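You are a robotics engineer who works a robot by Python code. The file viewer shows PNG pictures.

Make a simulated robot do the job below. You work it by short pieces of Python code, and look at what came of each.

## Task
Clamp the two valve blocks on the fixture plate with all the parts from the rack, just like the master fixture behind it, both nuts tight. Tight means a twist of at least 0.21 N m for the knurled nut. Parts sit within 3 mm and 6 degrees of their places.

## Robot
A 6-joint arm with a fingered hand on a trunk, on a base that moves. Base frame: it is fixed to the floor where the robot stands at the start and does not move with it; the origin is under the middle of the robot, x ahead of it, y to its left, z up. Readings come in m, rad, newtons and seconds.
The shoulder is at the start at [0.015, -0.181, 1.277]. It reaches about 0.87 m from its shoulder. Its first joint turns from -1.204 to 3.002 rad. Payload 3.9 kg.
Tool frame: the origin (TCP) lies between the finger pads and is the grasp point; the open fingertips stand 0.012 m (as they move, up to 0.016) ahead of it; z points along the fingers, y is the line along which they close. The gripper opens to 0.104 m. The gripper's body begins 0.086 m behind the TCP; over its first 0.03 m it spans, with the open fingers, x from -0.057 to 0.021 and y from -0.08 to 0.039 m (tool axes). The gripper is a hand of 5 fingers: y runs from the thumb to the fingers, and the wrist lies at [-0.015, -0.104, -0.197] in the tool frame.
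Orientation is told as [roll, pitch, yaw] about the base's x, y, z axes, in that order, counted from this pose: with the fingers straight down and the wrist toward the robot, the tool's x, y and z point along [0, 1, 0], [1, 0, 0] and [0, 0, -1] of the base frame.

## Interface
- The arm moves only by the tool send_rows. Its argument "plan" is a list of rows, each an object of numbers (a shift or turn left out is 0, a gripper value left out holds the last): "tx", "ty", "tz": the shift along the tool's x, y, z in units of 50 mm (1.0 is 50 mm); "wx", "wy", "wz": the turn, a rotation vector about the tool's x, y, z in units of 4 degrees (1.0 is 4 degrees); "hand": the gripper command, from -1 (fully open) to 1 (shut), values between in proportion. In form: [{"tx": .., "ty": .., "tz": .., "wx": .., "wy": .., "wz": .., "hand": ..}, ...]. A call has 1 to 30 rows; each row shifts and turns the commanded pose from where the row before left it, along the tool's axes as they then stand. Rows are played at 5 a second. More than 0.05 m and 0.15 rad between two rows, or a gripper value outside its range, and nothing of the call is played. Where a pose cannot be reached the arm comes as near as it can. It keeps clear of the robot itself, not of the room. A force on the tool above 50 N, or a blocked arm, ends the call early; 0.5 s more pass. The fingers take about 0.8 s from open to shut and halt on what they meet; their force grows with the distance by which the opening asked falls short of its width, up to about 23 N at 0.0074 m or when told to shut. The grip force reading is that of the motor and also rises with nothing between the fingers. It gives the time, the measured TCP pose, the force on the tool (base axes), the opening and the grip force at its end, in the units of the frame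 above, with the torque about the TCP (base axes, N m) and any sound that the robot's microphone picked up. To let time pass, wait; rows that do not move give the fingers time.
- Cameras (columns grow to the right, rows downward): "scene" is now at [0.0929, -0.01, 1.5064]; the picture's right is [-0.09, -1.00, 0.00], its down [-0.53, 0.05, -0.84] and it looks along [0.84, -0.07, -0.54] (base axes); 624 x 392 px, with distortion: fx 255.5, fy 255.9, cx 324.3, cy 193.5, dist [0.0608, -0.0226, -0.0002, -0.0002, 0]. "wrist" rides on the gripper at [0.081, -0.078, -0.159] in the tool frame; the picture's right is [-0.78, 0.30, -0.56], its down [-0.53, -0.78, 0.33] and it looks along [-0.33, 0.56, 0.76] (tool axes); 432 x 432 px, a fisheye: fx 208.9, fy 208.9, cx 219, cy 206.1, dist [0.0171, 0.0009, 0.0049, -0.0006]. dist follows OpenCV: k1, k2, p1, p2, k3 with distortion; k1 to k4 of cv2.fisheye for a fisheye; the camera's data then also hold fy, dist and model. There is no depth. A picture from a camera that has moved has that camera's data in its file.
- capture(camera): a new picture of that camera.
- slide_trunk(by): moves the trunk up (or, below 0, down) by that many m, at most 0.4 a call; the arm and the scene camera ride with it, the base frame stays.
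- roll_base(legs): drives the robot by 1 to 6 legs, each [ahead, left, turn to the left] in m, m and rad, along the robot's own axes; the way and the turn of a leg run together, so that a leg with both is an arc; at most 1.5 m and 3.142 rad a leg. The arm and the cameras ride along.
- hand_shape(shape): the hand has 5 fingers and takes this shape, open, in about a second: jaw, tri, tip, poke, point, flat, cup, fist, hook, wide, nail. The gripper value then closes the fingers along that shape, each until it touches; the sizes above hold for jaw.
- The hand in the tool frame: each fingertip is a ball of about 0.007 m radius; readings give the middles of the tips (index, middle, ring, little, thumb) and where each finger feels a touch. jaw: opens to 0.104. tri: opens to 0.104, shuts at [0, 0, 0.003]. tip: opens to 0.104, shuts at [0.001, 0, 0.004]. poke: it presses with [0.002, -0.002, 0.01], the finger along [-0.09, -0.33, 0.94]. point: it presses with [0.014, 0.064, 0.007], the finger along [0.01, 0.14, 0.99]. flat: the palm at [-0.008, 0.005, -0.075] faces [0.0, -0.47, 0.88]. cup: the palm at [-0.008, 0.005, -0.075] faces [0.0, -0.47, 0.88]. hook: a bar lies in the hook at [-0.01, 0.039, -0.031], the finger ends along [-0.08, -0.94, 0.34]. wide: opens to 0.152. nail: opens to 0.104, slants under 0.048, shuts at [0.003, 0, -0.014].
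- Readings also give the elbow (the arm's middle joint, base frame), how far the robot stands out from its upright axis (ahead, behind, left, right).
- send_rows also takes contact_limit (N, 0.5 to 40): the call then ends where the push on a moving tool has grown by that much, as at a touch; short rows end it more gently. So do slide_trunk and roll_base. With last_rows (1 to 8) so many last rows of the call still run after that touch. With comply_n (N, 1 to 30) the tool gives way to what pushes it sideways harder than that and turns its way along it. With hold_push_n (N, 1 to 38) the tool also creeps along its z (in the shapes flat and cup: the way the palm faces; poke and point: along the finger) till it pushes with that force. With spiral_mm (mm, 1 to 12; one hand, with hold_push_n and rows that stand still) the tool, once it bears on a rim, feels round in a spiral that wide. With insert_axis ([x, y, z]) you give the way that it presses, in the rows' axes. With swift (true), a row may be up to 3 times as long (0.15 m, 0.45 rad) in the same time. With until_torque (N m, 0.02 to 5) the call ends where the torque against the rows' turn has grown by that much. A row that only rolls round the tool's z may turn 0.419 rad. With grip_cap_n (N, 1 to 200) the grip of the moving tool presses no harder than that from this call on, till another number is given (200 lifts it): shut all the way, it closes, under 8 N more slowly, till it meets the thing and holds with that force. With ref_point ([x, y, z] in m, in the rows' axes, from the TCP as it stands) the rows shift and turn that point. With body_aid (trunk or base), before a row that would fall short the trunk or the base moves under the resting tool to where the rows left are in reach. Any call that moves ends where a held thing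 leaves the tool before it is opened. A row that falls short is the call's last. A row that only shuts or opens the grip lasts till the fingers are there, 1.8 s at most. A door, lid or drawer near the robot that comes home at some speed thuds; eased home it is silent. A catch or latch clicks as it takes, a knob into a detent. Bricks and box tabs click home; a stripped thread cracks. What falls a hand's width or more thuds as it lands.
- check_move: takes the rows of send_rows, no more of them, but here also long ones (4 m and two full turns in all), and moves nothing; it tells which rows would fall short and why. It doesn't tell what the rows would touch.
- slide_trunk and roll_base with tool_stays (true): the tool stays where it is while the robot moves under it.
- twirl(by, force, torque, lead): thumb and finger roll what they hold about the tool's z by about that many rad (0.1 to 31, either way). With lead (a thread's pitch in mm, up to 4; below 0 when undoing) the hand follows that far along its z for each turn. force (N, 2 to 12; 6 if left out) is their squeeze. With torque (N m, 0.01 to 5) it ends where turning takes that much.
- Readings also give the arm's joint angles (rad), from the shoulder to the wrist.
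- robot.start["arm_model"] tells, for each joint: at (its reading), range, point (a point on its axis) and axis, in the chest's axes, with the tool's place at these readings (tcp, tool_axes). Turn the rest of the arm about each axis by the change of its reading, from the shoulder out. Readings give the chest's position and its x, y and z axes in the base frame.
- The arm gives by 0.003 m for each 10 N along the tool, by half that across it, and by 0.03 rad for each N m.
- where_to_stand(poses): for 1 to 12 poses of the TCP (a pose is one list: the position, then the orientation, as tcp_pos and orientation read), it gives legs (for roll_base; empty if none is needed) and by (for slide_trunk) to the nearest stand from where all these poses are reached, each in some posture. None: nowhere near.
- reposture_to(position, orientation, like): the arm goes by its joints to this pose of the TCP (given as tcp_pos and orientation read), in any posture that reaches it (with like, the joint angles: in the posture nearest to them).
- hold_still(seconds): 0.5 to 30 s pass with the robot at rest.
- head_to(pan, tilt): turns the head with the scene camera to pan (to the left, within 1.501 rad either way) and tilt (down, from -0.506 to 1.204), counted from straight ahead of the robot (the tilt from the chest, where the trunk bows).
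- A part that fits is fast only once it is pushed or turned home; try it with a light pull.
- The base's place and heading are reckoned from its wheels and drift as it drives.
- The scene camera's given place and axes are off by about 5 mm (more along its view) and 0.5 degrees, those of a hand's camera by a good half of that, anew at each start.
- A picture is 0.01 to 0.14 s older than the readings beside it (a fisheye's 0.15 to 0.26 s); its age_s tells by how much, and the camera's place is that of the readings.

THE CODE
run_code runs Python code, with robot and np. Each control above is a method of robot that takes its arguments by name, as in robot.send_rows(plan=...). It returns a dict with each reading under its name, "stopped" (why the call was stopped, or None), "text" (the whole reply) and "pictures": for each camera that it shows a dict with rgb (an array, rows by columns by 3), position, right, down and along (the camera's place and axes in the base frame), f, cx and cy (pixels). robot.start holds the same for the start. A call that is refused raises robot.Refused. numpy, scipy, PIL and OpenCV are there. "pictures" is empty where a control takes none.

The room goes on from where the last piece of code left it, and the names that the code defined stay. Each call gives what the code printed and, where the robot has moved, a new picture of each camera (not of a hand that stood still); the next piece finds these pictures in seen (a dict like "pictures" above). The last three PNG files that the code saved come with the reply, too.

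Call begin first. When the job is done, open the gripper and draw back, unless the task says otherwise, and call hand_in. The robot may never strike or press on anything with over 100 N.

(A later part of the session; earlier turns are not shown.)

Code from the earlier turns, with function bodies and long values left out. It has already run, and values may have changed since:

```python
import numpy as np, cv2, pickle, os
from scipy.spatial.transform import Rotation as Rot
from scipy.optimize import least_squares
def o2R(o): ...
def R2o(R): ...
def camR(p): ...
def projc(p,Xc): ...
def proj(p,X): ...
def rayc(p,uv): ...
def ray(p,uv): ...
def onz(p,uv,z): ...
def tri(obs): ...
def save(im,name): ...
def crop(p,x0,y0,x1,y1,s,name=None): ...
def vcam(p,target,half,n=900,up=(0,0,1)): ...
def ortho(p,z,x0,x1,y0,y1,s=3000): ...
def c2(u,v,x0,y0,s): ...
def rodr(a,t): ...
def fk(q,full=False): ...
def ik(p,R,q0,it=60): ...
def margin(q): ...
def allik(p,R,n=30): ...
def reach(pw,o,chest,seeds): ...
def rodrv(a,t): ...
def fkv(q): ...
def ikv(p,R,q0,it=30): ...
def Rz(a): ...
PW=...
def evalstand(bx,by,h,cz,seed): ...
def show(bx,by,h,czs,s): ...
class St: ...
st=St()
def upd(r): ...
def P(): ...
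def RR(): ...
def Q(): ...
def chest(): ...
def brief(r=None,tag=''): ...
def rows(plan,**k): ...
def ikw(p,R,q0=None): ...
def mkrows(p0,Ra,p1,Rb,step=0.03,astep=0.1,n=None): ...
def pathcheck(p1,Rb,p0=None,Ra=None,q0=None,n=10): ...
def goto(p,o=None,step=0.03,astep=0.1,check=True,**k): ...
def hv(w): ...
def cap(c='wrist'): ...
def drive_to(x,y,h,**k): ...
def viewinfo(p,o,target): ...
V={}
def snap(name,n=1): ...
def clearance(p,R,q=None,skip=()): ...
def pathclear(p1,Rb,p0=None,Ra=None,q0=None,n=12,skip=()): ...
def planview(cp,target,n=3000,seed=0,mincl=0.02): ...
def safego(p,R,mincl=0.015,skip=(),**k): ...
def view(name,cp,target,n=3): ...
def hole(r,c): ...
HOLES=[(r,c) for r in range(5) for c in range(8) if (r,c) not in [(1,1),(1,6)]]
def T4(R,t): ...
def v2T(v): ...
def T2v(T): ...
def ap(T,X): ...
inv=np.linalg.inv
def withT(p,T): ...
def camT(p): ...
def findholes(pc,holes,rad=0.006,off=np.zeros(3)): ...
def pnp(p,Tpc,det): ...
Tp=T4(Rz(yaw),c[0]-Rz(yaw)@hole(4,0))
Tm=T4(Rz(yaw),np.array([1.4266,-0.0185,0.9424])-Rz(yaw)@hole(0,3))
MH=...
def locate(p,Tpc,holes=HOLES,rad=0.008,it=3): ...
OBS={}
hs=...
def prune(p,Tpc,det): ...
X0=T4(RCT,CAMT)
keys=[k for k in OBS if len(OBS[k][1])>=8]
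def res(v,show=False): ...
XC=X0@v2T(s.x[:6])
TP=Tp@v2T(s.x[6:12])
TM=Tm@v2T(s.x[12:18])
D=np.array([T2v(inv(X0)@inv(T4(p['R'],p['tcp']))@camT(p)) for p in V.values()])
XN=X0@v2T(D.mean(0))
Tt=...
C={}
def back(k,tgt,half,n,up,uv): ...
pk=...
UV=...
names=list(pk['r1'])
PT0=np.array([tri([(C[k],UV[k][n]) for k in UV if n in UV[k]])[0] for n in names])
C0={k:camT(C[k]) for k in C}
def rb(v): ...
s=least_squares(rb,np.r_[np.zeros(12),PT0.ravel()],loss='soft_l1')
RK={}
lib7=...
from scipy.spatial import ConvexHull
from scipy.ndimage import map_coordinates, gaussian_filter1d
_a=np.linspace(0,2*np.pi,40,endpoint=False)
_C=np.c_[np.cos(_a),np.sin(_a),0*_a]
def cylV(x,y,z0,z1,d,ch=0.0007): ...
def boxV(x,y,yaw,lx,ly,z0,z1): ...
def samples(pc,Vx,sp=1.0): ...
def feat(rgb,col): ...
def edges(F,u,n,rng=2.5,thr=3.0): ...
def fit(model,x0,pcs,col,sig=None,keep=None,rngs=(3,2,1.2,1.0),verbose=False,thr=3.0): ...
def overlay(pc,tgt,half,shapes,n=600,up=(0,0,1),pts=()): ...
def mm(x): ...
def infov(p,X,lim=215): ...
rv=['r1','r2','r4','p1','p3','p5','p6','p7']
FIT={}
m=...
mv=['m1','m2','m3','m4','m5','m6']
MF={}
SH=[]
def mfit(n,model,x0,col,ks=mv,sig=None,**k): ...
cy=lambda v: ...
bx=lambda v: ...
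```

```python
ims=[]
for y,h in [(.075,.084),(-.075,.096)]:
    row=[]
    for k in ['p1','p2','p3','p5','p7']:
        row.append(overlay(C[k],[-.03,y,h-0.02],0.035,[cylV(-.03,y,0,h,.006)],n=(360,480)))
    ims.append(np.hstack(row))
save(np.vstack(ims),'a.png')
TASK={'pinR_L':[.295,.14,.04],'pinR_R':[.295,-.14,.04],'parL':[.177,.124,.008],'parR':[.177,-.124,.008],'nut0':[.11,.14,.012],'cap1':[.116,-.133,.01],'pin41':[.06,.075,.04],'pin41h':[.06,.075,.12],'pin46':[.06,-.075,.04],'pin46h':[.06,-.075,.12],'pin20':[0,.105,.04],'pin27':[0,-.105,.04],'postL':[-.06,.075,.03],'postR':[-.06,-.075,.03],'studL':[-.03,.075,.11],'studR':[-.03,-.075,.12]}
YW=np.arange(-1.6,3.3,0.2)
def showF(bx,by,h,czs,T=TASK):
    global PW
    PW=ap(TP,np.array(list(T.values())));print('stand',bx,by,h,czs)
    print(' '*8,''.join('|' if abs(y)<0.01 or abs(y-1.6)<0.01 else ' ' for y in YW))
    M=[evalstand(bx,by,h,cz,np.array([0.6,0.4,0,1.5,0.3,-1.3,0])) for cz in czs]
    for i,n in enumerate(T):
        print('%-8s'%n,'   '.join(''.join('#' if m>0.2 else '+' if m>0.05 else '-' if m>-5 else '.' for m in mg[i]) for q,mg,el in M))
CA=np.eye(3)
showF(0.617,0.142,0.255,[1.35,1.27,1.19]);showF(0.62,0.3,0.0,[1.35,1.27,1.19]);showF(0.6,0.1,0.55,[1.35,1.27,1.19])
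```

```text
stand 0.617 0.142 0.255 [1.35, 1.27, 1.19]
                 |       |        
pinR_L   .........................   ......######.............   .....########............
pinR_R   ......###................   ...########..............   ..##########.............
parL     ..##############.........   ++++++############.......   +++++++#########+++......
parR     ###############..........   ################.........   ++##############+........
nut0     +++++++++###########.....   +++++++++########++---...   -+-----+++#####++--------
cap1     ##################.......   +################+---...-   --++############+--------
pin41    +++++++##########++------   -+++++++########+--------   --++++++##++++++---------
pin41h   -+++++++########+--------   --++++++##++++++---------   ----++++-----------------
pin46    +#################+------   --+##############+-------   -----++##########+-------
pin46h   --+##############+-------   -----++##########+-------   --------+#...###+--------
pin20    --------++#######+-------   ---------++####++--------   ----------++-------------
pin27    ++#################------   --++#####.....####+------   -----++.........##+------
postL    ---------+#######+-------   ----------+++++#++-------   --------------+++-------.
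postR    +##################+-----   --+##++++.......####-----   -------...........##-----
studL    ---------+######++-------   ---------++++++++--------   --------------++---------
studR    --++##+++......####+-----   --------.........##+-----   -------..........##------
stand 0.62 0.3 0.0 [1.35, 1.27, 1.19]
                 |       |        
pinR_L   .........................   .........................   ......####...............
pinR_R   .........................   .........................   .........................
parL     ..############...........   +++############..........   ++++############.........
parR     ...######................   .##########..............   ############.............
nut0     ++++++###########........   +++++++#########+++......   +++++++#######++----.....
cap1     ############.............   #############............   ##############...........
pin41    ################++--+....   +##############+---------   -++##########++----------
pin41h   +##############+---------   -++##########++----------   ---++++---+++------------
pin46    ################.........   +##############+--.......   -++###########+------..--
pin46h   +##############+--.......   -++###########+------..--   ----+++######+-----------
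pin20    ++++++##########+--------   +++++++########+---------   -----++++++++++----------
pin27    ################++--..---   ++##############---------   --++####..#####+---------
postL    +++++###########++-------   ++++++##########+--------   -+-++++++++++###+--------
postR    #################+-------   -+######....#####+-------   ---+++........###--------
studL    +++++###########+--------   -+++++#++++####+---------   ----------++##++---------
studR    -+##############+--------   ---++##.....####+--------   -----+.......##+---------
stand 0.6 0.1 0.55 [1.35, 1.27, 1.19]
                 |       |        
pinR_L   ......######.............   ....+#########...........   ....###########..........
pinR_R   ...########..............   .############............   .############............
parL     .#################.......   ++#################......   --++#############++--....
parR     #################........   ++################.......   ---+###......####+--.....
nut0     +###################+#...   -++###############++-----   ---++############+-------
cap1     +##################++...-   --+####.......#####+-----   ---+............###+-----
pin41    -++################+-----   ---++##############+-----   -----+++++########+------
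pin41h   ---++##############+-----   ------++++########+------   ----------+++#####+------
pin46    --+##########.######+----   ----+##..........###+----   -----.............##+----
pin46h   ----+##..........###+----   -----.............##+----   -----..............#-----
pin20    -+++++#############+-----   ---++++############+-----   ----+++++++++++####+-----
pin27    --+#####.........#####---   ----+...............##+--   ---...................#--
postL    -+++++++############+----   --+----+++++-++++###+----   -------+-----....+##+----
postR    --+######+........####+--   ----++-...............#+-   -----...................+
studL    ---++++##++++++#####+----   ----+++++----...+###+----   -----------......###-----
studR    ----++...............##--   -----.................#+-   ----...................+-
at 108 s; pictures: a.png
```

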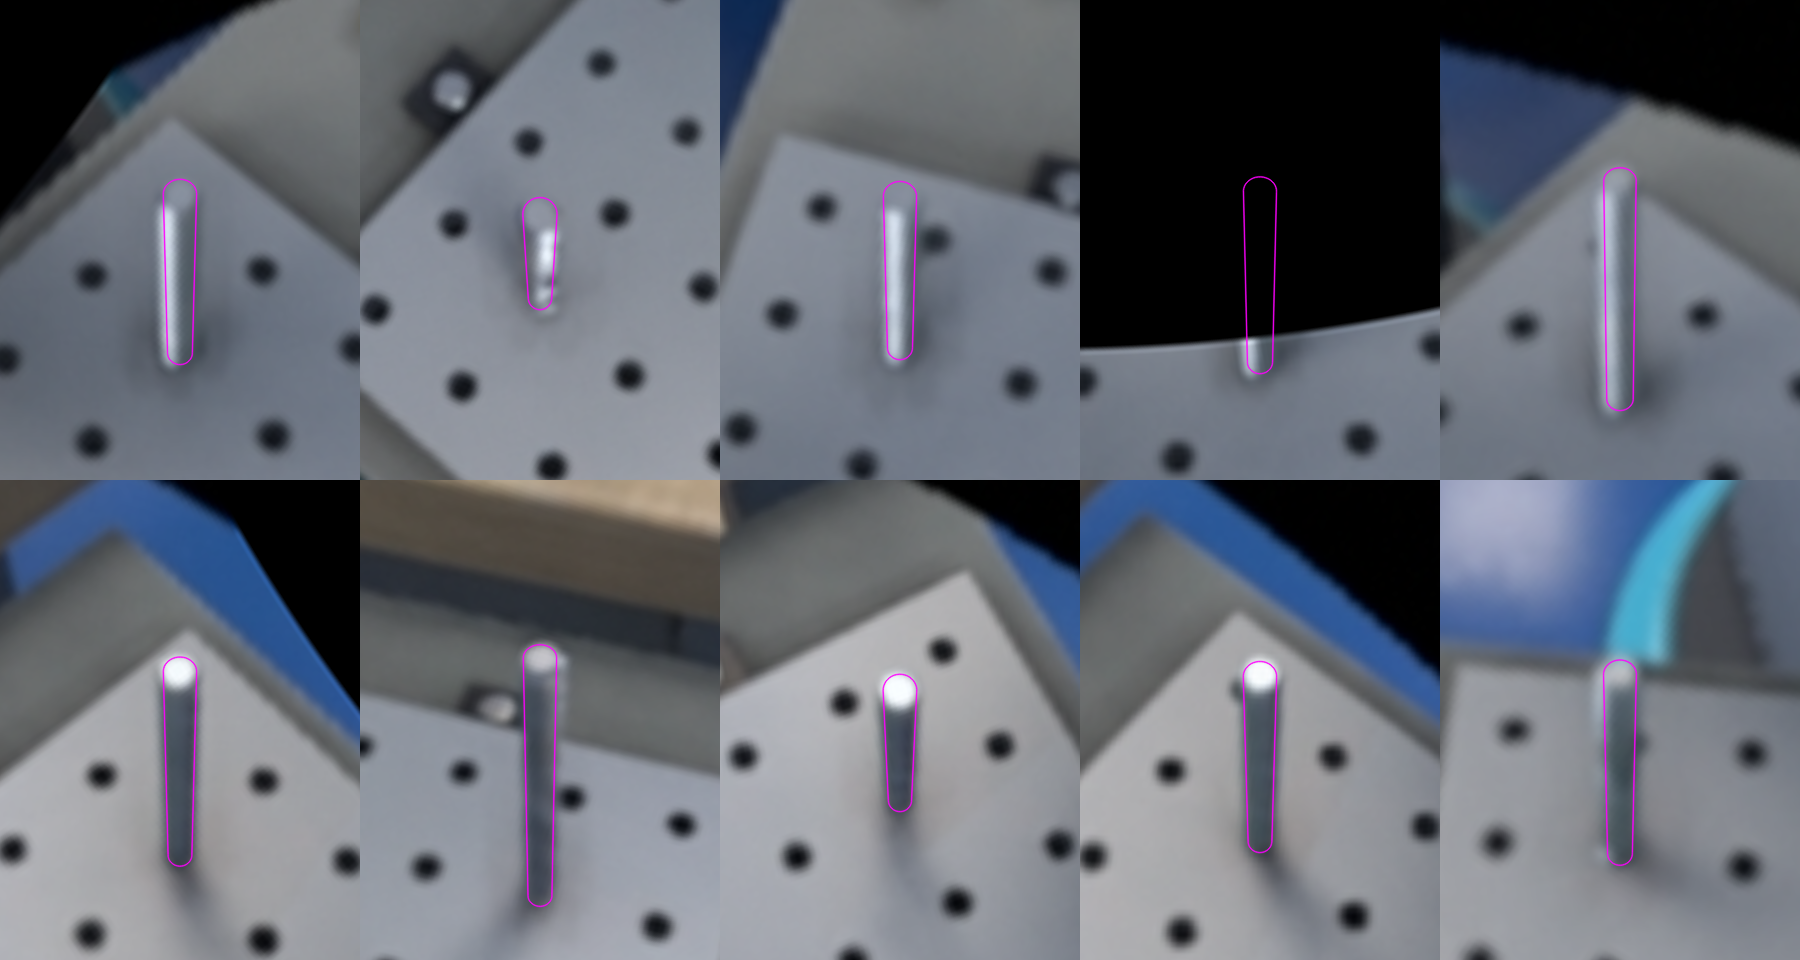

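```python
upd(robot.hand_shape(shape='tri'));rows([{'hand':hv(0.028)}]*2)
safego(np.array([1.15,-0.05,1.08]),[0,0,0.3])
hc=seen['scene']['position'];print(hc)
tp=np.array([1.15,0.02,1.2]);a=hc-(tp+[0,0,0.04]);a/=np.linalg.norm(a)
zt=np.array([0,0,-1.]);zt=zt-a*(zt@a);zt/=np.linalg.norm(zt);Rt=np.c_[a,np.cross(zt,a),zt]
print(R2o(Rt),pathclear(tp,Rt))
safego(tp,Rt);upd(robot.head_to(pan=-0.55,tilt=0.6));brief()
hs=cap('scene');Tt=T4(RR(),P());hs_t=withT(hs,inv(Tt)@camT(hs));print(hs_t['position'],st.r['fingertips'])
def gridview(pc,name,plane='yz'):
    q=vcam(pc,[0,-0.02,-0.08],0.16,n=1100,up=(0,0,-1));im=q['rgb'].copy()
    for y in np.arange(-0.16,0.081,0.02):
        f=lambda a,b:[0,a,b] if plane=='yz' else [a+0.06,0,b]
        u=proj(q,np.array([f(y,0.02),f(y,-0.22)])).astype(int);cv2.line(im,tuple(u[0]),tuple(u[1]),(255,255,0),1);cv2.putText(im,'%d'%round(1000*(y if plane=='yz' else y+.06)),tuple(u[0]+[-10,20]),0,0.5,(255,0,0),1)
    for z in np.arange(-0.22,0.021,0.02):
        u=proj(q,np.array([f(-.16,z),f(.08,z)])).astype(int);cv2.line(im,tuple(u[0]),tuple(u[1]),(255,255,0),1);cv2.putText(im,'%d'%round(z*1000),tuple(u[0]),0,0.5,(255,0,0),1)
    save(im,name)
gridview(hs_t,'a.png')
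```

```text
[0.693  0.1224 1.5589]
[0.5978 0.     1.3504] (np.float64(-0.24020629601599364), (0.05484840572218998, 'vise'), array([ 1.0005,  0.4491,  0.    ,  1.3014,  1.4735, -2.2473, -0.2473]))
Traceback (most recent call last):
  File "code30", line 8, in <module>
    safego(tp,Rt);upd(robot.head_to(pan=-0.55,tilt=0.6));brief()
    ~~~~~~^^^^^^^
Exception: no safe path -0.24020629601599364 (0.05484840572218998, 'vise')
at 115 s; pictures: scene, wrist
```

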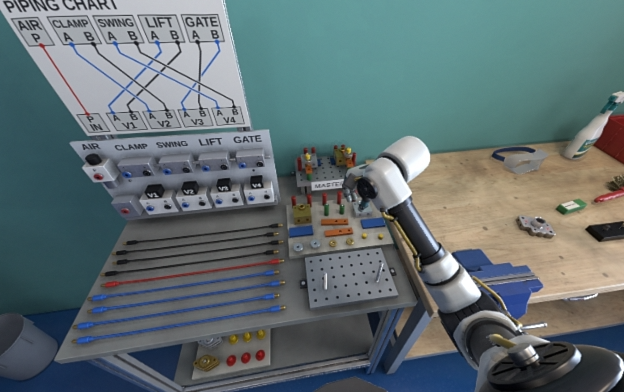

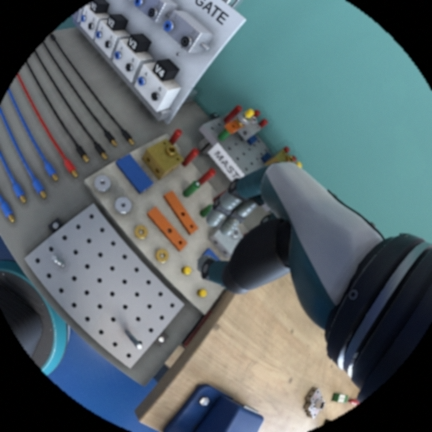

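```python
def gridview(pc,name,plane='yz'):
    q=vcam(pc,[0,-0.02,-0.08] if plane=='yz' else [0,0,-0.08],0.16,n=1100,up=(0,0,-1));im=q['rgb'].copy()
    f=lambda a,b:[0,a,b] if plane=='yz' else [a+0.06,0,b]
    ti=lambda u:(int(u[0]),int(u[1]))
    for y in np.arange(-0.16,0.081,0.02):
        u=proj(q,np.array([f(y,0.02),f(y,-0.22)]));cv2.line(im,ti(u[0]),ti(u[1]),(255,255,0),1);cv2.putText(im,'%d'%round(1000*(y if plane=='yz' else y+.06)),ti(u[0]+[-10,20]),0,0.5,(255,0,0),1)
    for z in np.arange(-0.22,0.021,0.02):
        u=proj(q,np.array([f(-.16,z),f(.08,z)]));cv2.line(im,ti(u[0]),ti(u[1]),(255,255,0),1);cv2.putText(im,'%d'%round(z*1000),ti(u[0]),0,0.5,(255,0,0),1)
    save(im,name)
cands=[]
for tp in [[1.1,0.2,1.35],[1.05,0.15,1.4],[1.1,0.1,1.3],[1.1,0.1,1.45],[1.15,0.15,1.25]]:
    tp=np.array(tp);a=hc-tp;a/=np.linalg.norm(a);z0=np.array([0,0,-1.]);z0-=a*(z0@a);z0/=np.linalg.norm(z0)
    for th in np.arange(-3,3.1,0.4):
        zt=Rot.from_rotvec(a*th).apply(z0);Rt=np.c_[a,np.cross(zt,a),zt];m,cl,q=pathclear(tp,Rt)
        if m>0.08 and cl[0]>0.03: cands.append((tp,Rt));print(len(cands)-1,tp,round(th,1),round(m,2),cl,q)
```

```text
0 [1.1  0.2  1.35] -1.8 0.22 (0.04319150497097807, 'vise') [ 0.3567  0.3352  0.      2.0165  2.2757 -0.579  -0.5898]
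1 [1.1  0.2  1.35] -1.4 0.28 (0.045930331529594345, 'vise') [ 0.5458  0.4191  0.      1.948   2.0248 -0.9163 -0.2502]
2 [1.1  0.2  1.35] -1.0 0.32 (0.04986605063525089, 'vise') [ 0.7975  0.3719  0.      1.794   1.8833 -1.3813 -0.0931]
3 [1.1  0.2  1.35] -0.6 0.15 (0.05219915816452725, 'panel') [ 1.0555  0.2352  0.      1.5875  1.736  -1.8612 -0.0321]
4 [1.05 0.15 1.4 ] -1.0 0.24 (0.04727350688440647, 'vise') [ 0.7325  0.6978  0.      2.0822  2.0226 -1.1077  0.0482]
5 [1.05 0.15 1.4 ] -0.6 0.29 (0.05147234792948242, 'vise') [ 1.0282  0.4652  0.      1.8863  1.9004 -1.709   0.1859]
6 [1.1 0.1 1.3] -1.0 0.31 (0.04611651317281196, 'vise') [ 0.4674  0.8777  0.      1.9526  2.1943 -0.9826 -0.2027]
7 [1.1 0.1 1.3] -0.6 0.35 (0.049936805494315284, 'vise') [ 0.782   0.6407  0.      1.7889  1.9376 -1.5952  0.0097]
8 [1.1  0.1  1.45] -1.0 0.26 (0.048156297047179955, 'vise') [ 0.8855  0.8028  0.      1.9227  2.0466 -1.1284 -0.0845]
9 [1.1  0.1  1.45] -0.6 0.26 (0.052017606403715375, 'vise') [ 1.1949  0.5606  0.      1.7307  1.8389 -1.7433  0.0574]
10 [1.15 0.15 1.25] -1.8 0.2 (0.0405076423290657, 'vise') [ 0.2514  0.4656  0.      1.7617  2.6669 -0.6404 -0.9816]
11 [1.15 0.15 1.25] -1.4 0.34 (0.04491484960437833, 'vise') [ 0.4041  0.5437  0.      1.7525  2.2303 -0.8842 -0.5062]
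12 [1.15 0.15 1.25] -1.0 0.37 (0.044876649237752655, 'panel') [ 0.642   0.4965  0.      1.6291  1.9598 -1.3225 -0.2752]
13 [1.15 0.15 1.25] -0.6 0.21 (0.035146599069931755, 'panel') [ 0.9081  0.3617  0.      1.4324  1.7272 -1.8007 -0.2003]
at 115 s; pictures: none, as the robot has not moved
```

```python
safego(*cands[7]);upd(robot.head_to(pan=-0.3,tilt=0.55));brief()
hs=cap('scene');Tt=T4(RR(),P());hs_t=withT(hs,inv(Tt)@camT(hs));print(hs_t['position'],st.r['fingertips'])
gridview(hs_t,'a.png')
qa=vcam(C['p2'],[0.3,0.25,0.08],0.17,n=900);qb=vcam(C['p6'],[0.3,0.25,0.08],0.17,n=900);qc=vcam(C['r2'],[0.3,0.25,0.08],0.17,n=900)
save(np.hstack([qa['rgb'],qc['rgb']]),'b.png')
```

```text
t 119.5 p [1.1024, 0.1009, 1.3009] o [0.662, -0.498, 1.164] F [-0.4, -0.3, -0.3] M [-0.02, 0.01, 0.02] op 0.0298 g 0.0 
[ 0.4863  0.0208 -0.0051] [[0.0088, 0.0213, 0.004], [-0.0095, 0.0209, 0.0043], [-0.0249, -0.0067, -0.0565], [-0.0357, -0.0081, -0.0608], [0.0002, -0.0226, 0.0036]]
at 120 s; pictures: scene, wrist, a.png, b.png
```

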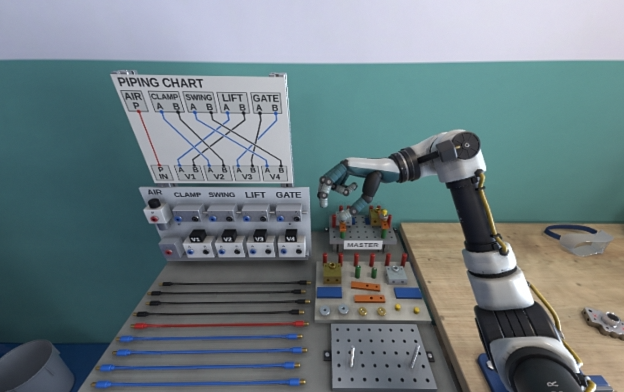

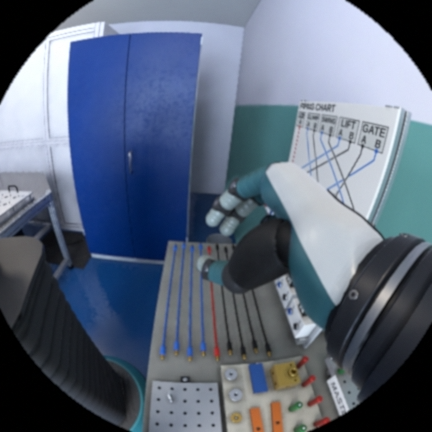

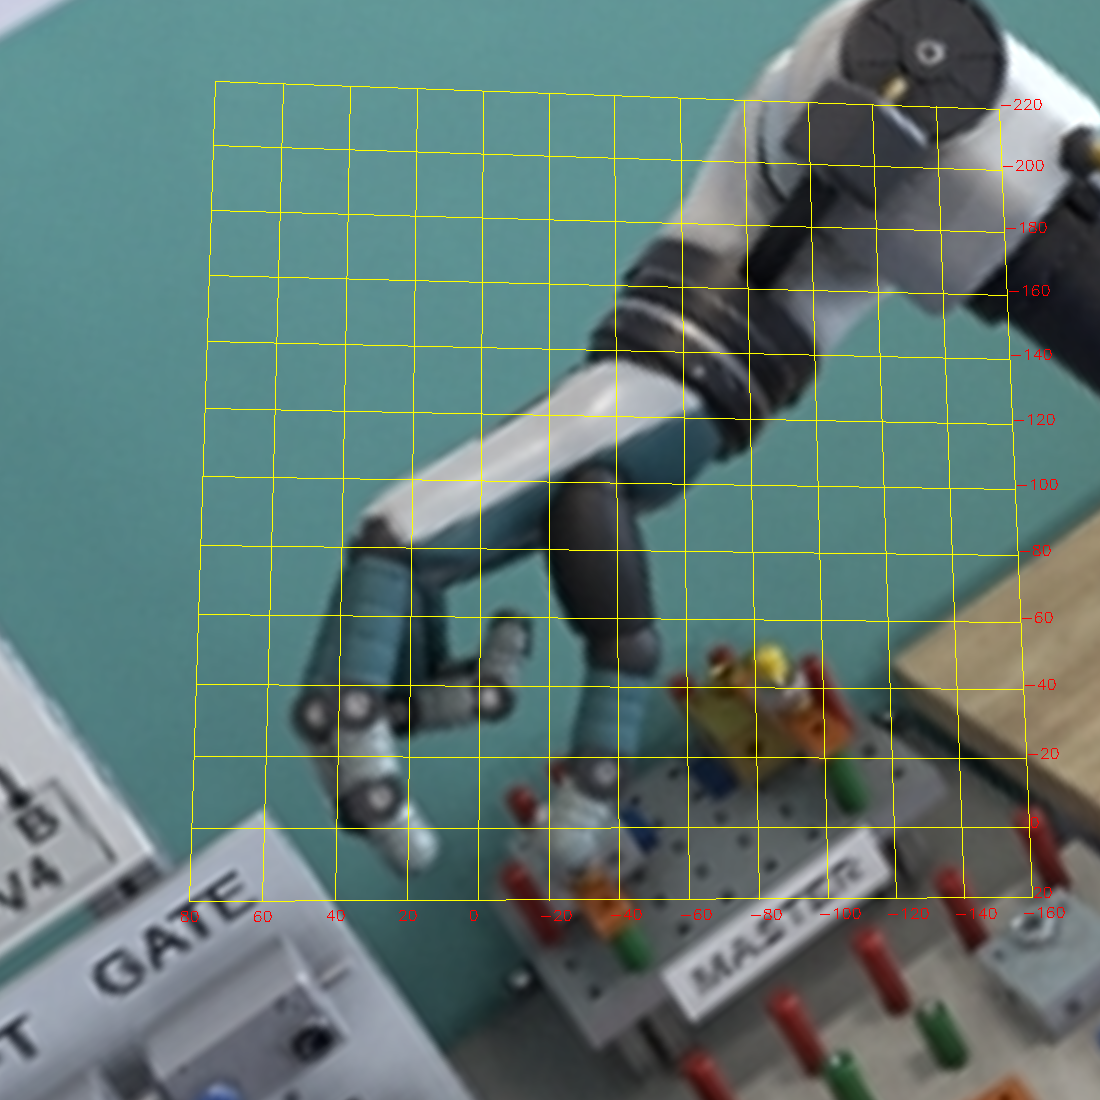

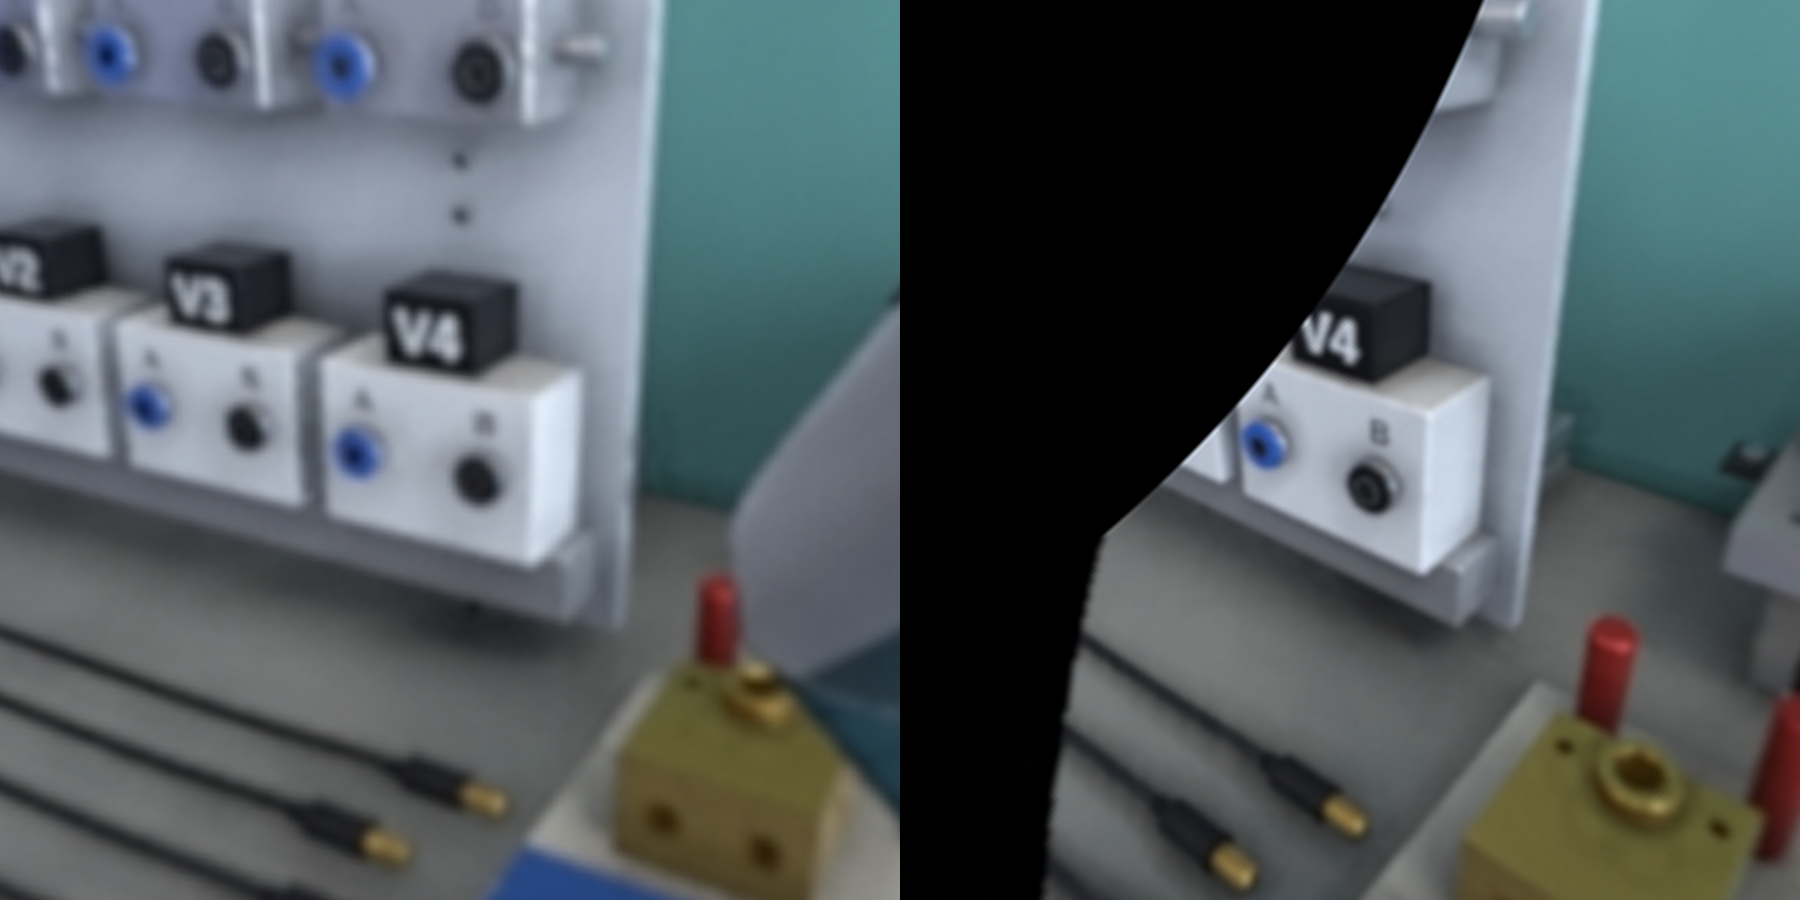

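```python
for n,a,b in [('panel corner',(622,628),(617,628)),('V4 front bottom',(531,563),(521,572)),('V4 front top',(530,400),(523,408)),('V4 back top',(580,372),(587,378)),('rod',(603,47),(622,15))]:
    X,e=tri([(qa,a),(qc,b)]);print(n,mm(X),e)
print(T2v(inv(TP)@TM))
for k in ['r1','p6','p7','p5']:
    T0=inv(inv(TP)@TM)@camT(C[k]);Tm_,det,err=locate(V[k],T0,MH,rad=0.005)
    if Tm_ is not None: print(k,len(det),err,T2v(camT(C[k])@inv(Tm_)))
save(overlay(C['r4'],[0.35,0,0.05],0.2,[boxV(.42,0,0,.15,.24,.059,.075)],n=(1400,800)),'a.png')
```

```text
panel corner [334.7 189.6   2. ] [0.42, 0.42]
V4 front bottom [294.3 211.9  44.1] [0.5, 0.51]
V4 front top [301.3 218.2 105.7] [2.26, 2.37]
V4 back top [336.4 213.9 106.4] [1.07, 1.1]
rod [312.2 200.3 225.3] [0.36, 0.46]
[ 0.4201  0.0009  0.0766  0.0019 -0.0031 -0.0017]
r1 14 0.03926595718606235 [ 0.4203 -0.0006  0.0763  0.0012 -0.0037 -0.0007]
p6 13 0.07576722080093061 [ 0.4203 -0.0005  0.0778  0.001  -0.0088 -0.0005]
p7 11 0.05451971580565147 [ 0.4196 -0.0011  0.0774 -0.0004 -0.0061 -0.0022]
at 120 s; pictures: a.png
```

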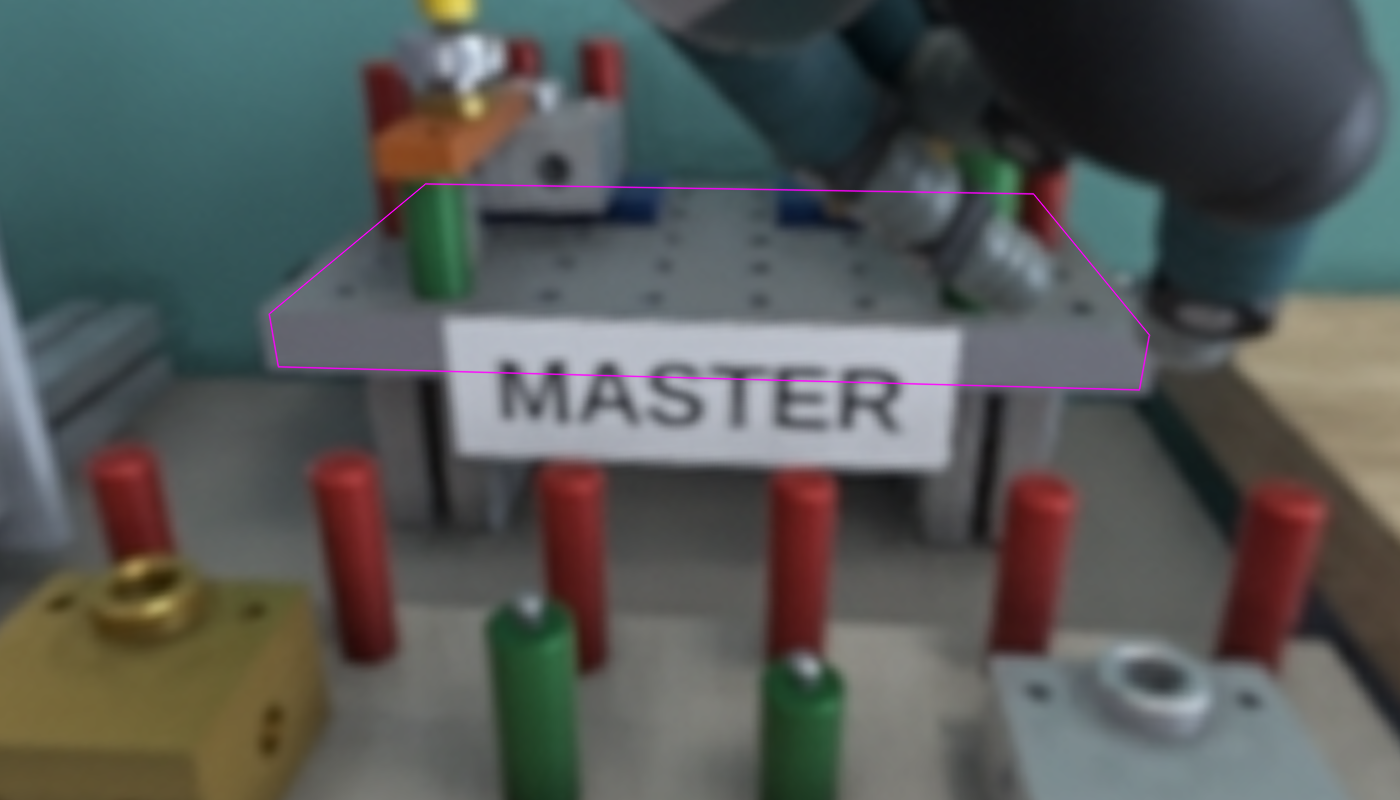

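```python
def standscore(bx,by,h,cz,poses,detail=False):
    A=Rz(h);ch=np.array([bx,by,cz])+A@[-0.0237,0,0]
    pw=ap(TP,poses[:,:3]);R=np.array([A.T@TP[:3,:3]@o2R([0,0,y]) for y in poses[:,3]])
    q,mg,pts=ikv((pw-ch)@A,R,np.array([0.6,0.4,0,1.5,0.3,-1.3,0]),it=20)
    mg=np.minimum(mg,np.where(mg>-5,(q[:,3]-0.3)*0.7,-9));mg=np.minimum(mg,np.where(mg>-5,-q[:,5]-0.2,-9))
    el=pts[:,2]@A.T+ch
    return (mg,q,el) if detail else (np.sort(mg)[:3].mean()+mg.min())/2
poses=np.array([[.295,.14,.045,0],[.295,.14,.11,0],[.295,-.14,.045,-0.3],[.295,.084,.045,-0.3],[.295,.084,.11,-0.3],[.295,-.14,.11,-.3],[.177,.11,.012,0],[.177,-.11,.012,0],[.03,.045,.012,0],[.03,-.045,.012,0],[.06,.075,.045,0],[.06,.075,.09,0],[.06,-.075,.09,0],[0,.105,.08,0.4],[0,-.105,.08,0]])
out=[]
for bx in [0.6,0.63,0.655]:
  for by in np.arange(0.05,0.36,0.05):
    for h in np.arange(0.1,0.71,0.1):
      for cz in [1.25,1.28,1.31,1.345]:
        out.append((round(standscore(bx,by,h,cz,poses),3),bx,round(by,2),round(h,2),cz))
out.sort(reverse=True)
for o in out[:12]:print([float(x) for x in o])
mg,q,el=standscore(*out[0][1:],poses,True);print(np.c_[poses,mg,el,q[:,3]])
```

```text
[0.184, 0.63, 0.1, 0.4, 1.345]
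[0.166, 0.655, 0.2, 0.1, 1.31]
[0.123, 0.63, 0.05, 0.5, 1.345]
[0.122, 0.655, 0.2, 0.1, 1.345]
[0.113, 0.63, 0.15, 0.2, 1.31]
[0.097, 0.63, 0.15, 0.2, 1.28]
[0.093, 0.63, 0.2, 0.1, 1.28]
[0.089, 0.655, 0.15, 0.2, 1.345]
[0.065, 0.6, 0.1, 0.3, 1.25]
[0.059, 0.655, 0.15, 0.2, 1.31]
[0.05, 0.63, 0.1, 0.3, 1.345]
[0.041, 0.655, 0.05, 0.5, 1.345]
[[ 0.295   0.14    0.045   0.      0.2534  0.9595  0.0362  1.1445  0.662 ]
 [ 0.295   0.14    0.11    0.      0.4128  0.9591  0.0356  1.1437  0.8897]
 [ 0.295  -0.14    0.045  -0.3     0.4707  0.9394 -0.1278  1.1123  0.9725]
 [ 0.295   0.084   0.045  -0.3     0.2859  0.9569  0.0191  1.1342  0.7084]
 [ 0.295   0.084   0.11   -0.3     0.4345  0.9584  0.0183  1.1356  0.9207]
 [ 0.295  -0.14    0.11   -0.3     0.5994  0.943  -0.1422  1.1205  1.1563]
 [ 0.177   0.11    0.012   0.      0.373   0.8413  0.004   1.0462  1.3582]
 [ 0.177  -0.11    0.012   0.      0.8558  0.8231 -0.1997  1.0655  1.5715]
 [ 0.03    0.045   0.012   0.      0.3307  0.6942 -0.0431  1.0149  1.9483]
 [ 0.03   -0.045   0.012   0.      0.4725  0.6954 -0.1748  1.035   2.0408]
 [ 0.06    0.075   0.045   0.      0.28    0.7326 -0.0087  1.0185  1.9056]
 [ 0.06    0.075   0.09    0.      0.2661  0.7476  0.0026  1.0217  2.003 ]
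 [ 0.06   -0.075   0.09    0.      0.3304  0.7527 -0.2615  1.0851  2.1829]
 [ 0.      0.105   0.08    0.4     0.1613  0.6929  0.0165  1.0235  2.1677]
 [ 0.     -0.105   0.08    0.      0.2072  0.7527 -0.3628  1.2157  2.306 ]]
at 120 s; pictures: none, as the robot has not moved
```

```python
lib8=r'''
def TW(): return T4(RR(),P())
def RF(yaw,tilt=(0,0)): return Rz(yaw)@Rot.from_rotvec([tilt[0],tilt[1],0]).as_matrix()@o2R([0,0,0])
st.hidden=set(); st.n=0
def look(n=2,rad=0.005,Tg=None,quiet=False,still=False):
    """picture with camera in plate frame; sets p['TF'] (tool in plate frame)"""
    if still: upd(robot.hold_still(seconds=0.5))
    ps=[cap() for i in range(n+1)][1:];p=dict(ps[-1])
    if n>1: p['rgb']=np.clip(np.mean([x['rgb'].astype(float) for x in ps],0)+.5,0,255).astype(np.uint8)
    Tr=inv(TP)@TW();Tpc,det,err=locate(p,Tr@XC if Tg is None else Tg,[h for h in HOLES if h not in st.hidden],rad=rad)
    ok=False
    if Tpc is not None:
        Tpc,det=prune(p,Tpc,det);Tpc,err=pnp(p,Tpc,det);X=np.array([d[0] for d in det])
        ok=len(det)>=7 and err<0.15 and np.linalg.svd(X-X.mean(0))[1][1]>0.035
    TF=Tpc@inv(XC) if ok else Tr
    q=withT(p,TF@XC);q['TF']=TF;q['Tr']=Tr;q['TW']=TW();q['ok']=ok;q['det']=det;q['tips']=np.array(st.r['fingertips'])
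    st.n+=1;V['v%d'%st.n]=q
    if not quiet: print('look v%d'%st.n,'pnp' if ok else 'NO-PNP',len(det),round(float(err),2),'tcpF',mm(TF[:3,3]),'o',mm(R2o(TF[:3,:3])),'pnp-read',mm(TF[:3,3]-Tr[:3,3]),mm(Rot.from_matrix(TF[:3,:3]@Tr[:3,:3].T).as_rotvec()))
    return q
def intool(p): return withT(p,XC)
def PF(): return ap(inv(TP),P())
def RFnow(): return TP[:3,:3].T@RR()
def goF(p,R=None,**k):
    R=RFnow() if R is None else (RF(R) if np.isscalar(R) else R)
    return goto(ap(TP,p),TP[:3,:3]@R,**k)
def register(vs):
    global TP
    def f(v):
        o=[]
        for q in vs:
            a=TP@v2T(v)@q['TF'];b=q['TW'];o.append(np.r_[a[:3,3]-b[:3,3],0.3*Rot.from_matrix(a[:3,:3]@b[:3,:3].T).as_rotvec()])
        return np.concatenate(o)*1000
    s=least_squares(f,np.zeros(6));TP=TP@v2T(s.x);print('TP',T2v(TP),'change',mm(s.x),'rms',np.std(s.fun).round(2))
'''
open('lib8.py','w').write(lib8); exec(lib8)
safego(np.array([1.12,-0.08,1.1]),[0,0,0.2])
drive_to(0.63,0.1,0.4)
upd(robot.head_to(pan=-0.6,tilt=0.85))
safego(ap(TP,[0.09,-0.03,0.15]),[0,0,0.6]);brief()
a=look(rad=0.012,still=True)
```

```text
t 125.8 p [1.1604, -0.0477, 1.1002] o [0.0, -0.004, 0.35] F [-0.1, -0.1, 0.0] M [0.0, 0.01, 0.01] op 0.0298 g 0.1 
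[0.6276, 0.1015, 0.406] [0.486, 0.321, 0.287, 0.516]
 t 128.6 p [1.1538, -0.0572, 1.0184] o [0.001, -0.002, 0.601] F [-0.4, 0.6, 0.1] M [-0.02, 0.02, 0.02] op 0.0301 g 0.0 
look v1 pnp 36 0.07 tcpF [ 91.4 -32.4 150.8] o [ -3.5   2.  647.5] pnp-read [ 0.5 -1.  -0.5] [-3.2  3.9 -1.2]
at 129 s; pictures: scene, wrist
```

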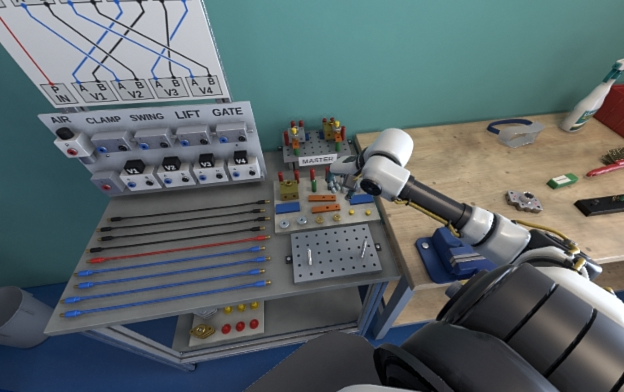

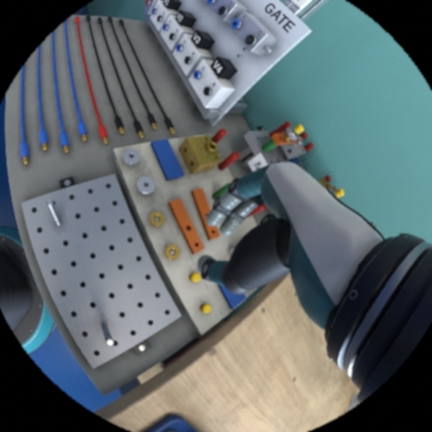

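```python
def rel(d,rv=(0,0,0),n=1,pad=0,**k):
    """shift d and turn rv, both in plate axes"""
    R=RFnow();pl=mkrows(np.zeros(3),R,np.array(d,float),Rot.from_rotvec(rv).as_matrix()@R,n=n)
    return rows(pl+[{'tx':0}]*pad,**k)
goF([0.05,0.0,0.13],0.0);vs=[a]
b=look();vs.append(b);p0=b['TF'][:3,3];acc=np.zeros(3);r0=PF()
for d in [[0,0,0],[0,0,0],[.001,0,0],[.001,0,0],[-.001,0,0],[-.001,0,0],[0,.001,0],[0,.001,0],[0,-.001,0],[0,-.001,0],[0,0,-.001],[0,0,-.005],[0,0,-.005],[0,0,.011],[.0004,0,0],[.0004,0,0]]:
    rel(d);acc+=d;b=look(quiet=True);vs.append(b)
    print('cmd',mm(acc),'pnp',mm(b['TF'][:3,3]-p0),'read',mm(PF()-r0),'o',mm(R2o(b['TF'][:3,:3])),st.r['clock'])
```

```text
look v2 pnp 34 0.06 tcpF [ 49.    1.2 130.7] o [-1.6  0.7  3.2] pnp-read [ 0.2 -0.2  0. ] [-3.8  5.1  4.5]
cmd [0. 0. 0.] pnp [-0.1 -0.7  0.1] read [-0.2 -0.4  0.4] o [0.3 0.8 0.3] 131.8
cmd [0. 0. 0.] pnp [-0.3 -1.1  0.2] read [-0.3 -0.4  0.4] o [ 0.2 -0.1  0.5] 132.0
cmd [1. 0. 0.] pnp [ 1.3 -1.5 -0.1] read [ 1.6 -0.6 -0.2] o [0.9 0.5 0.2] 132.7
cmd [2. 0. 0.] pnp [ 1.8 -1.6 -0.3] read [ 2.  -0.7 -0.3] o [0.7 0.2 0.5] 133.0
cmd [1. 0. 0.] pnp [ 2.  -1.7 -0.3] read [ 2.  -0.7 -0.3] o [1.1 0.3 0.7] 133.3
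cmd [0. 0. 0.] pnp [ 2.  -1.7 -0.4] read [-1.2 -0.9 -1.4] o [1.  0.5 0.7] 134.0
cmd [0. 1. 0.] pnp [ 0.5 -1.5 -0.7] read [-0.1  0.5 -0.6] o [-0.2 -0.   0.8] 134.3
cmd [0. 2. 0.] pnp [ 1.3 -0.7  0.1] read [ 0.8  1.1 -0.4] o [ 0.4 -1.2  1. ] 134.8
cmd [0. 1. 0.] pnp [ 1.4  0.3 -0.3] read [ 0.8  1.2 -0.4] o [0.2 0.6 1.1] 135.0
cmd [0. 0. 0.] pnp [ 0.8 -0.6 -0.6] read [-0.2 -1.5  0.1] o [-0.3 -0.5  0.4] 135.6
cmd [ 0.  0. -1.] pnp [ 1.  -1.1 -0.9] read [ 1.5 -1.1 -2.4] o [-0.2 -0.6  0.6] 136.2
cmd [ 0.  0. -6.] pnp [ 1.3 -1.2 -3.8] read [ 1.3 -0.6 -7.1] o [-0.6  1.2  0.8] 136.7
cmd [  0.   0. -11.] pnp [ 1.2 -1.5 -9.7] read [  0.5  -1.  -12. ] o [ 0.4 -0.4  0.8] 137.2
cmd [0. 0. 0.] pnp [ 1.7 -1.7 -1. ] read [ 2.  -0.9  0.6] o [ 0.7 -0.9  0.3] 137.9
cmd [0.4 0.  0. ] pnp [ 1.4 -1.9 -0.1] read [ 2.  -0.8  0.5] o [ 1.2 -0.1  0.6] 138.2
cmd [0.8 0.  0. ] pnp [ 1.5 -1.8 -0.2] read [ 2.  -0.8  0.4] o [1.  0.3 0.6] 138.5
at 139 s; pictures: scene, wrist
```

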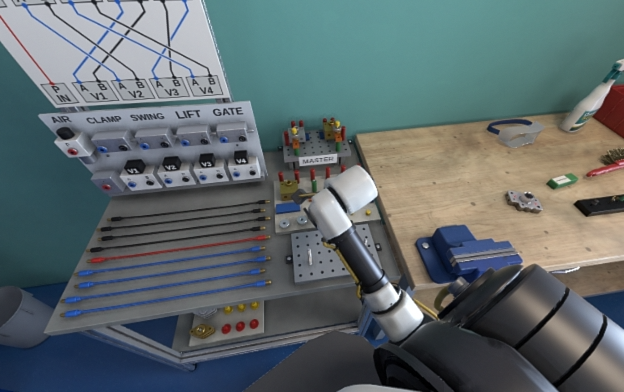

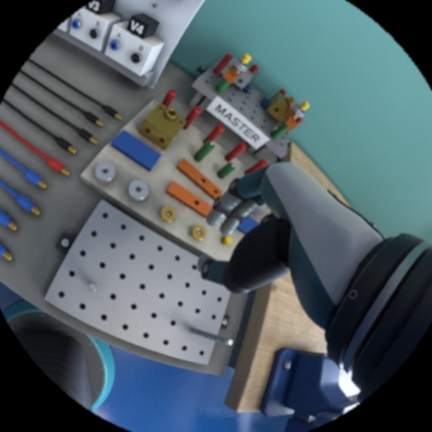

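```python
x1=cap();x2=cap();print(np.abs(x1['rgb'].astype(int)-x2['rgb']).mean(),x1['age_s'])
src=open('lib8.py').read().replace("def look(n=2,rad=0.005,Tg=None,quiet=False,still=False)","def look(n=2,rad=0.005,Tg=None,quiet=False,still=True)").replace("range(n+1)][1:]","range(n)]").replace("st.hidden=set(); st.n=0","")
open('lib8.py','w').write(src);exec(src)
vs=[a];b=look();vs.append(b);p0=b['TF'][:3,3];acc=np.zeros(3);r0=PF()
for d in [[0,0,0],[.001,0,0],[.001,0,0],[-.001,0,0],[-.001,0,0],[0,.001,0],[0,.001,0],[0,-.001,0],[0,-.001,0],[0,0,-.001],[0,0,-.005],[0,0,-.005],[0,0,.011],[.0004,0,0],[.0004,0,0],[-.0004,0,0],[-.0004,0,0]]:
    rel(d);acc+=d;b=look(quiet=True);vs.append(b)
    print('cmd',mm(acc),'pnp',mm(b['TF'][:3,3]-p0),'read',mm(PF()-r0),'o',mm(R2o(b['TF'][:3,:3])),st.r['clock'])
```

```text
1.860700302926383 0.218
look v19 pnp 34 0.06 tcpF [ 50.4  -0.5 130.4] o [0.6 0.5 0.5] pnp-read [-0.6  0.4 -0.1] [ 0.4  3.9 -0.1]
cmd [0. 0. 0.] pnp [ 0.7 -0.2 -0.3] read [0.1 0.  0.1] o [0.8 0.1 0.6] 139.8
cmd [1. 0. 0.] pnp [ 0.6 -0.3 -0.3] read [0.1 0.  0.1] o [1.1 0.2 0.8] 140.6
cmd [2. 0. 0.] pnp [ 2.2 -0.5 -0.5] read [ 0.9  0.7 -1.1] o [ 0.1 -1.1  0.6] 141.7
cmd [1. 0. 0.] pnp [ 1.2  0.7 -0.8] read [-0.1  1.2 -1.4] o [0.6 0.7 0.7] 142.7
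cmd [0. 0. 0.] pnp [ 0.5  0.6 -0.6] read [ 0.3  0.9 -0.9] o [-0.4  0.   0.8] 143.9
cmd [0. 1. 0.] pnp [ 0.6  0.6 -0.6] read [ 0.3  0.9 -0.9] o [0.5 0.7 0.6] 144.6
cmd [0. 2. 0.] pnp [0.5 2.7 0.1] read [-1.   3.6 -0.3] o [ 0.2 -0.3  0.9] 145.7
cmd [0. 1. 0.] pnp [ 0.   1.4 -0.2] read [-1.4  1.6 -0.3] o [ 0.4 -0.6  0.8] 146.6
cmd [0. 0. 0.] pnp [0.1 0.3 0.1] read [-0.6  1.7 -0.1] o [0.4 1.1 0.4] 147.6
cmd [ 0.  0. -1.] pnp [-0.1  0.4 -1.3] read [-0.9  2.1 -1.1] o [-0.3  0.1  0.5] 148.6
cmd [ 0.  0. -6.] pnp [-0.3  0.4 -6.3] read [-1.5  1.7 -7.3] o [ 0.3 -1.1  0.9] 149.6
cmd [  0.   0. -11.] pnp [ -0.2   0.5 -11.3] read [  0.2   1.6 -11.8] o [ 0.2 -0.4  0.5] 150.7
cmd [0. 0. 0.] pnp [0.1 0.1 0. ] read [ 0.1  0.9 -1.2] o [0.7 0.2 0.5] 151.9
cmd [0.4 0.  0. ] pnp [ 0.9 -0.2 -0.6] read [ 0.4  0.7 -1.7] o [1.  1.1 0.5] 152.8
cmd [0.8 0.  0. ] pnp [ 1.1 -0.5 -1.2] read [ 0.6 -0.2 -0.3] o [0.9 0.1 0.4] 153.7
cmd [0.4 0.  0. ] pnp [ 1.1 -0.5 -1.1] read [ 0.6 -0.2 -0.3] o [ 0.6 -0.4  0.6] 154.5
cmd [0. 0. 0.] pnp [ 0.8 -0.5 -0.4] read [-0.1  0.9 -1.1] o [0.9 0.1 0.6] 155.5
at 156 s; pictures: scene, wrist
```

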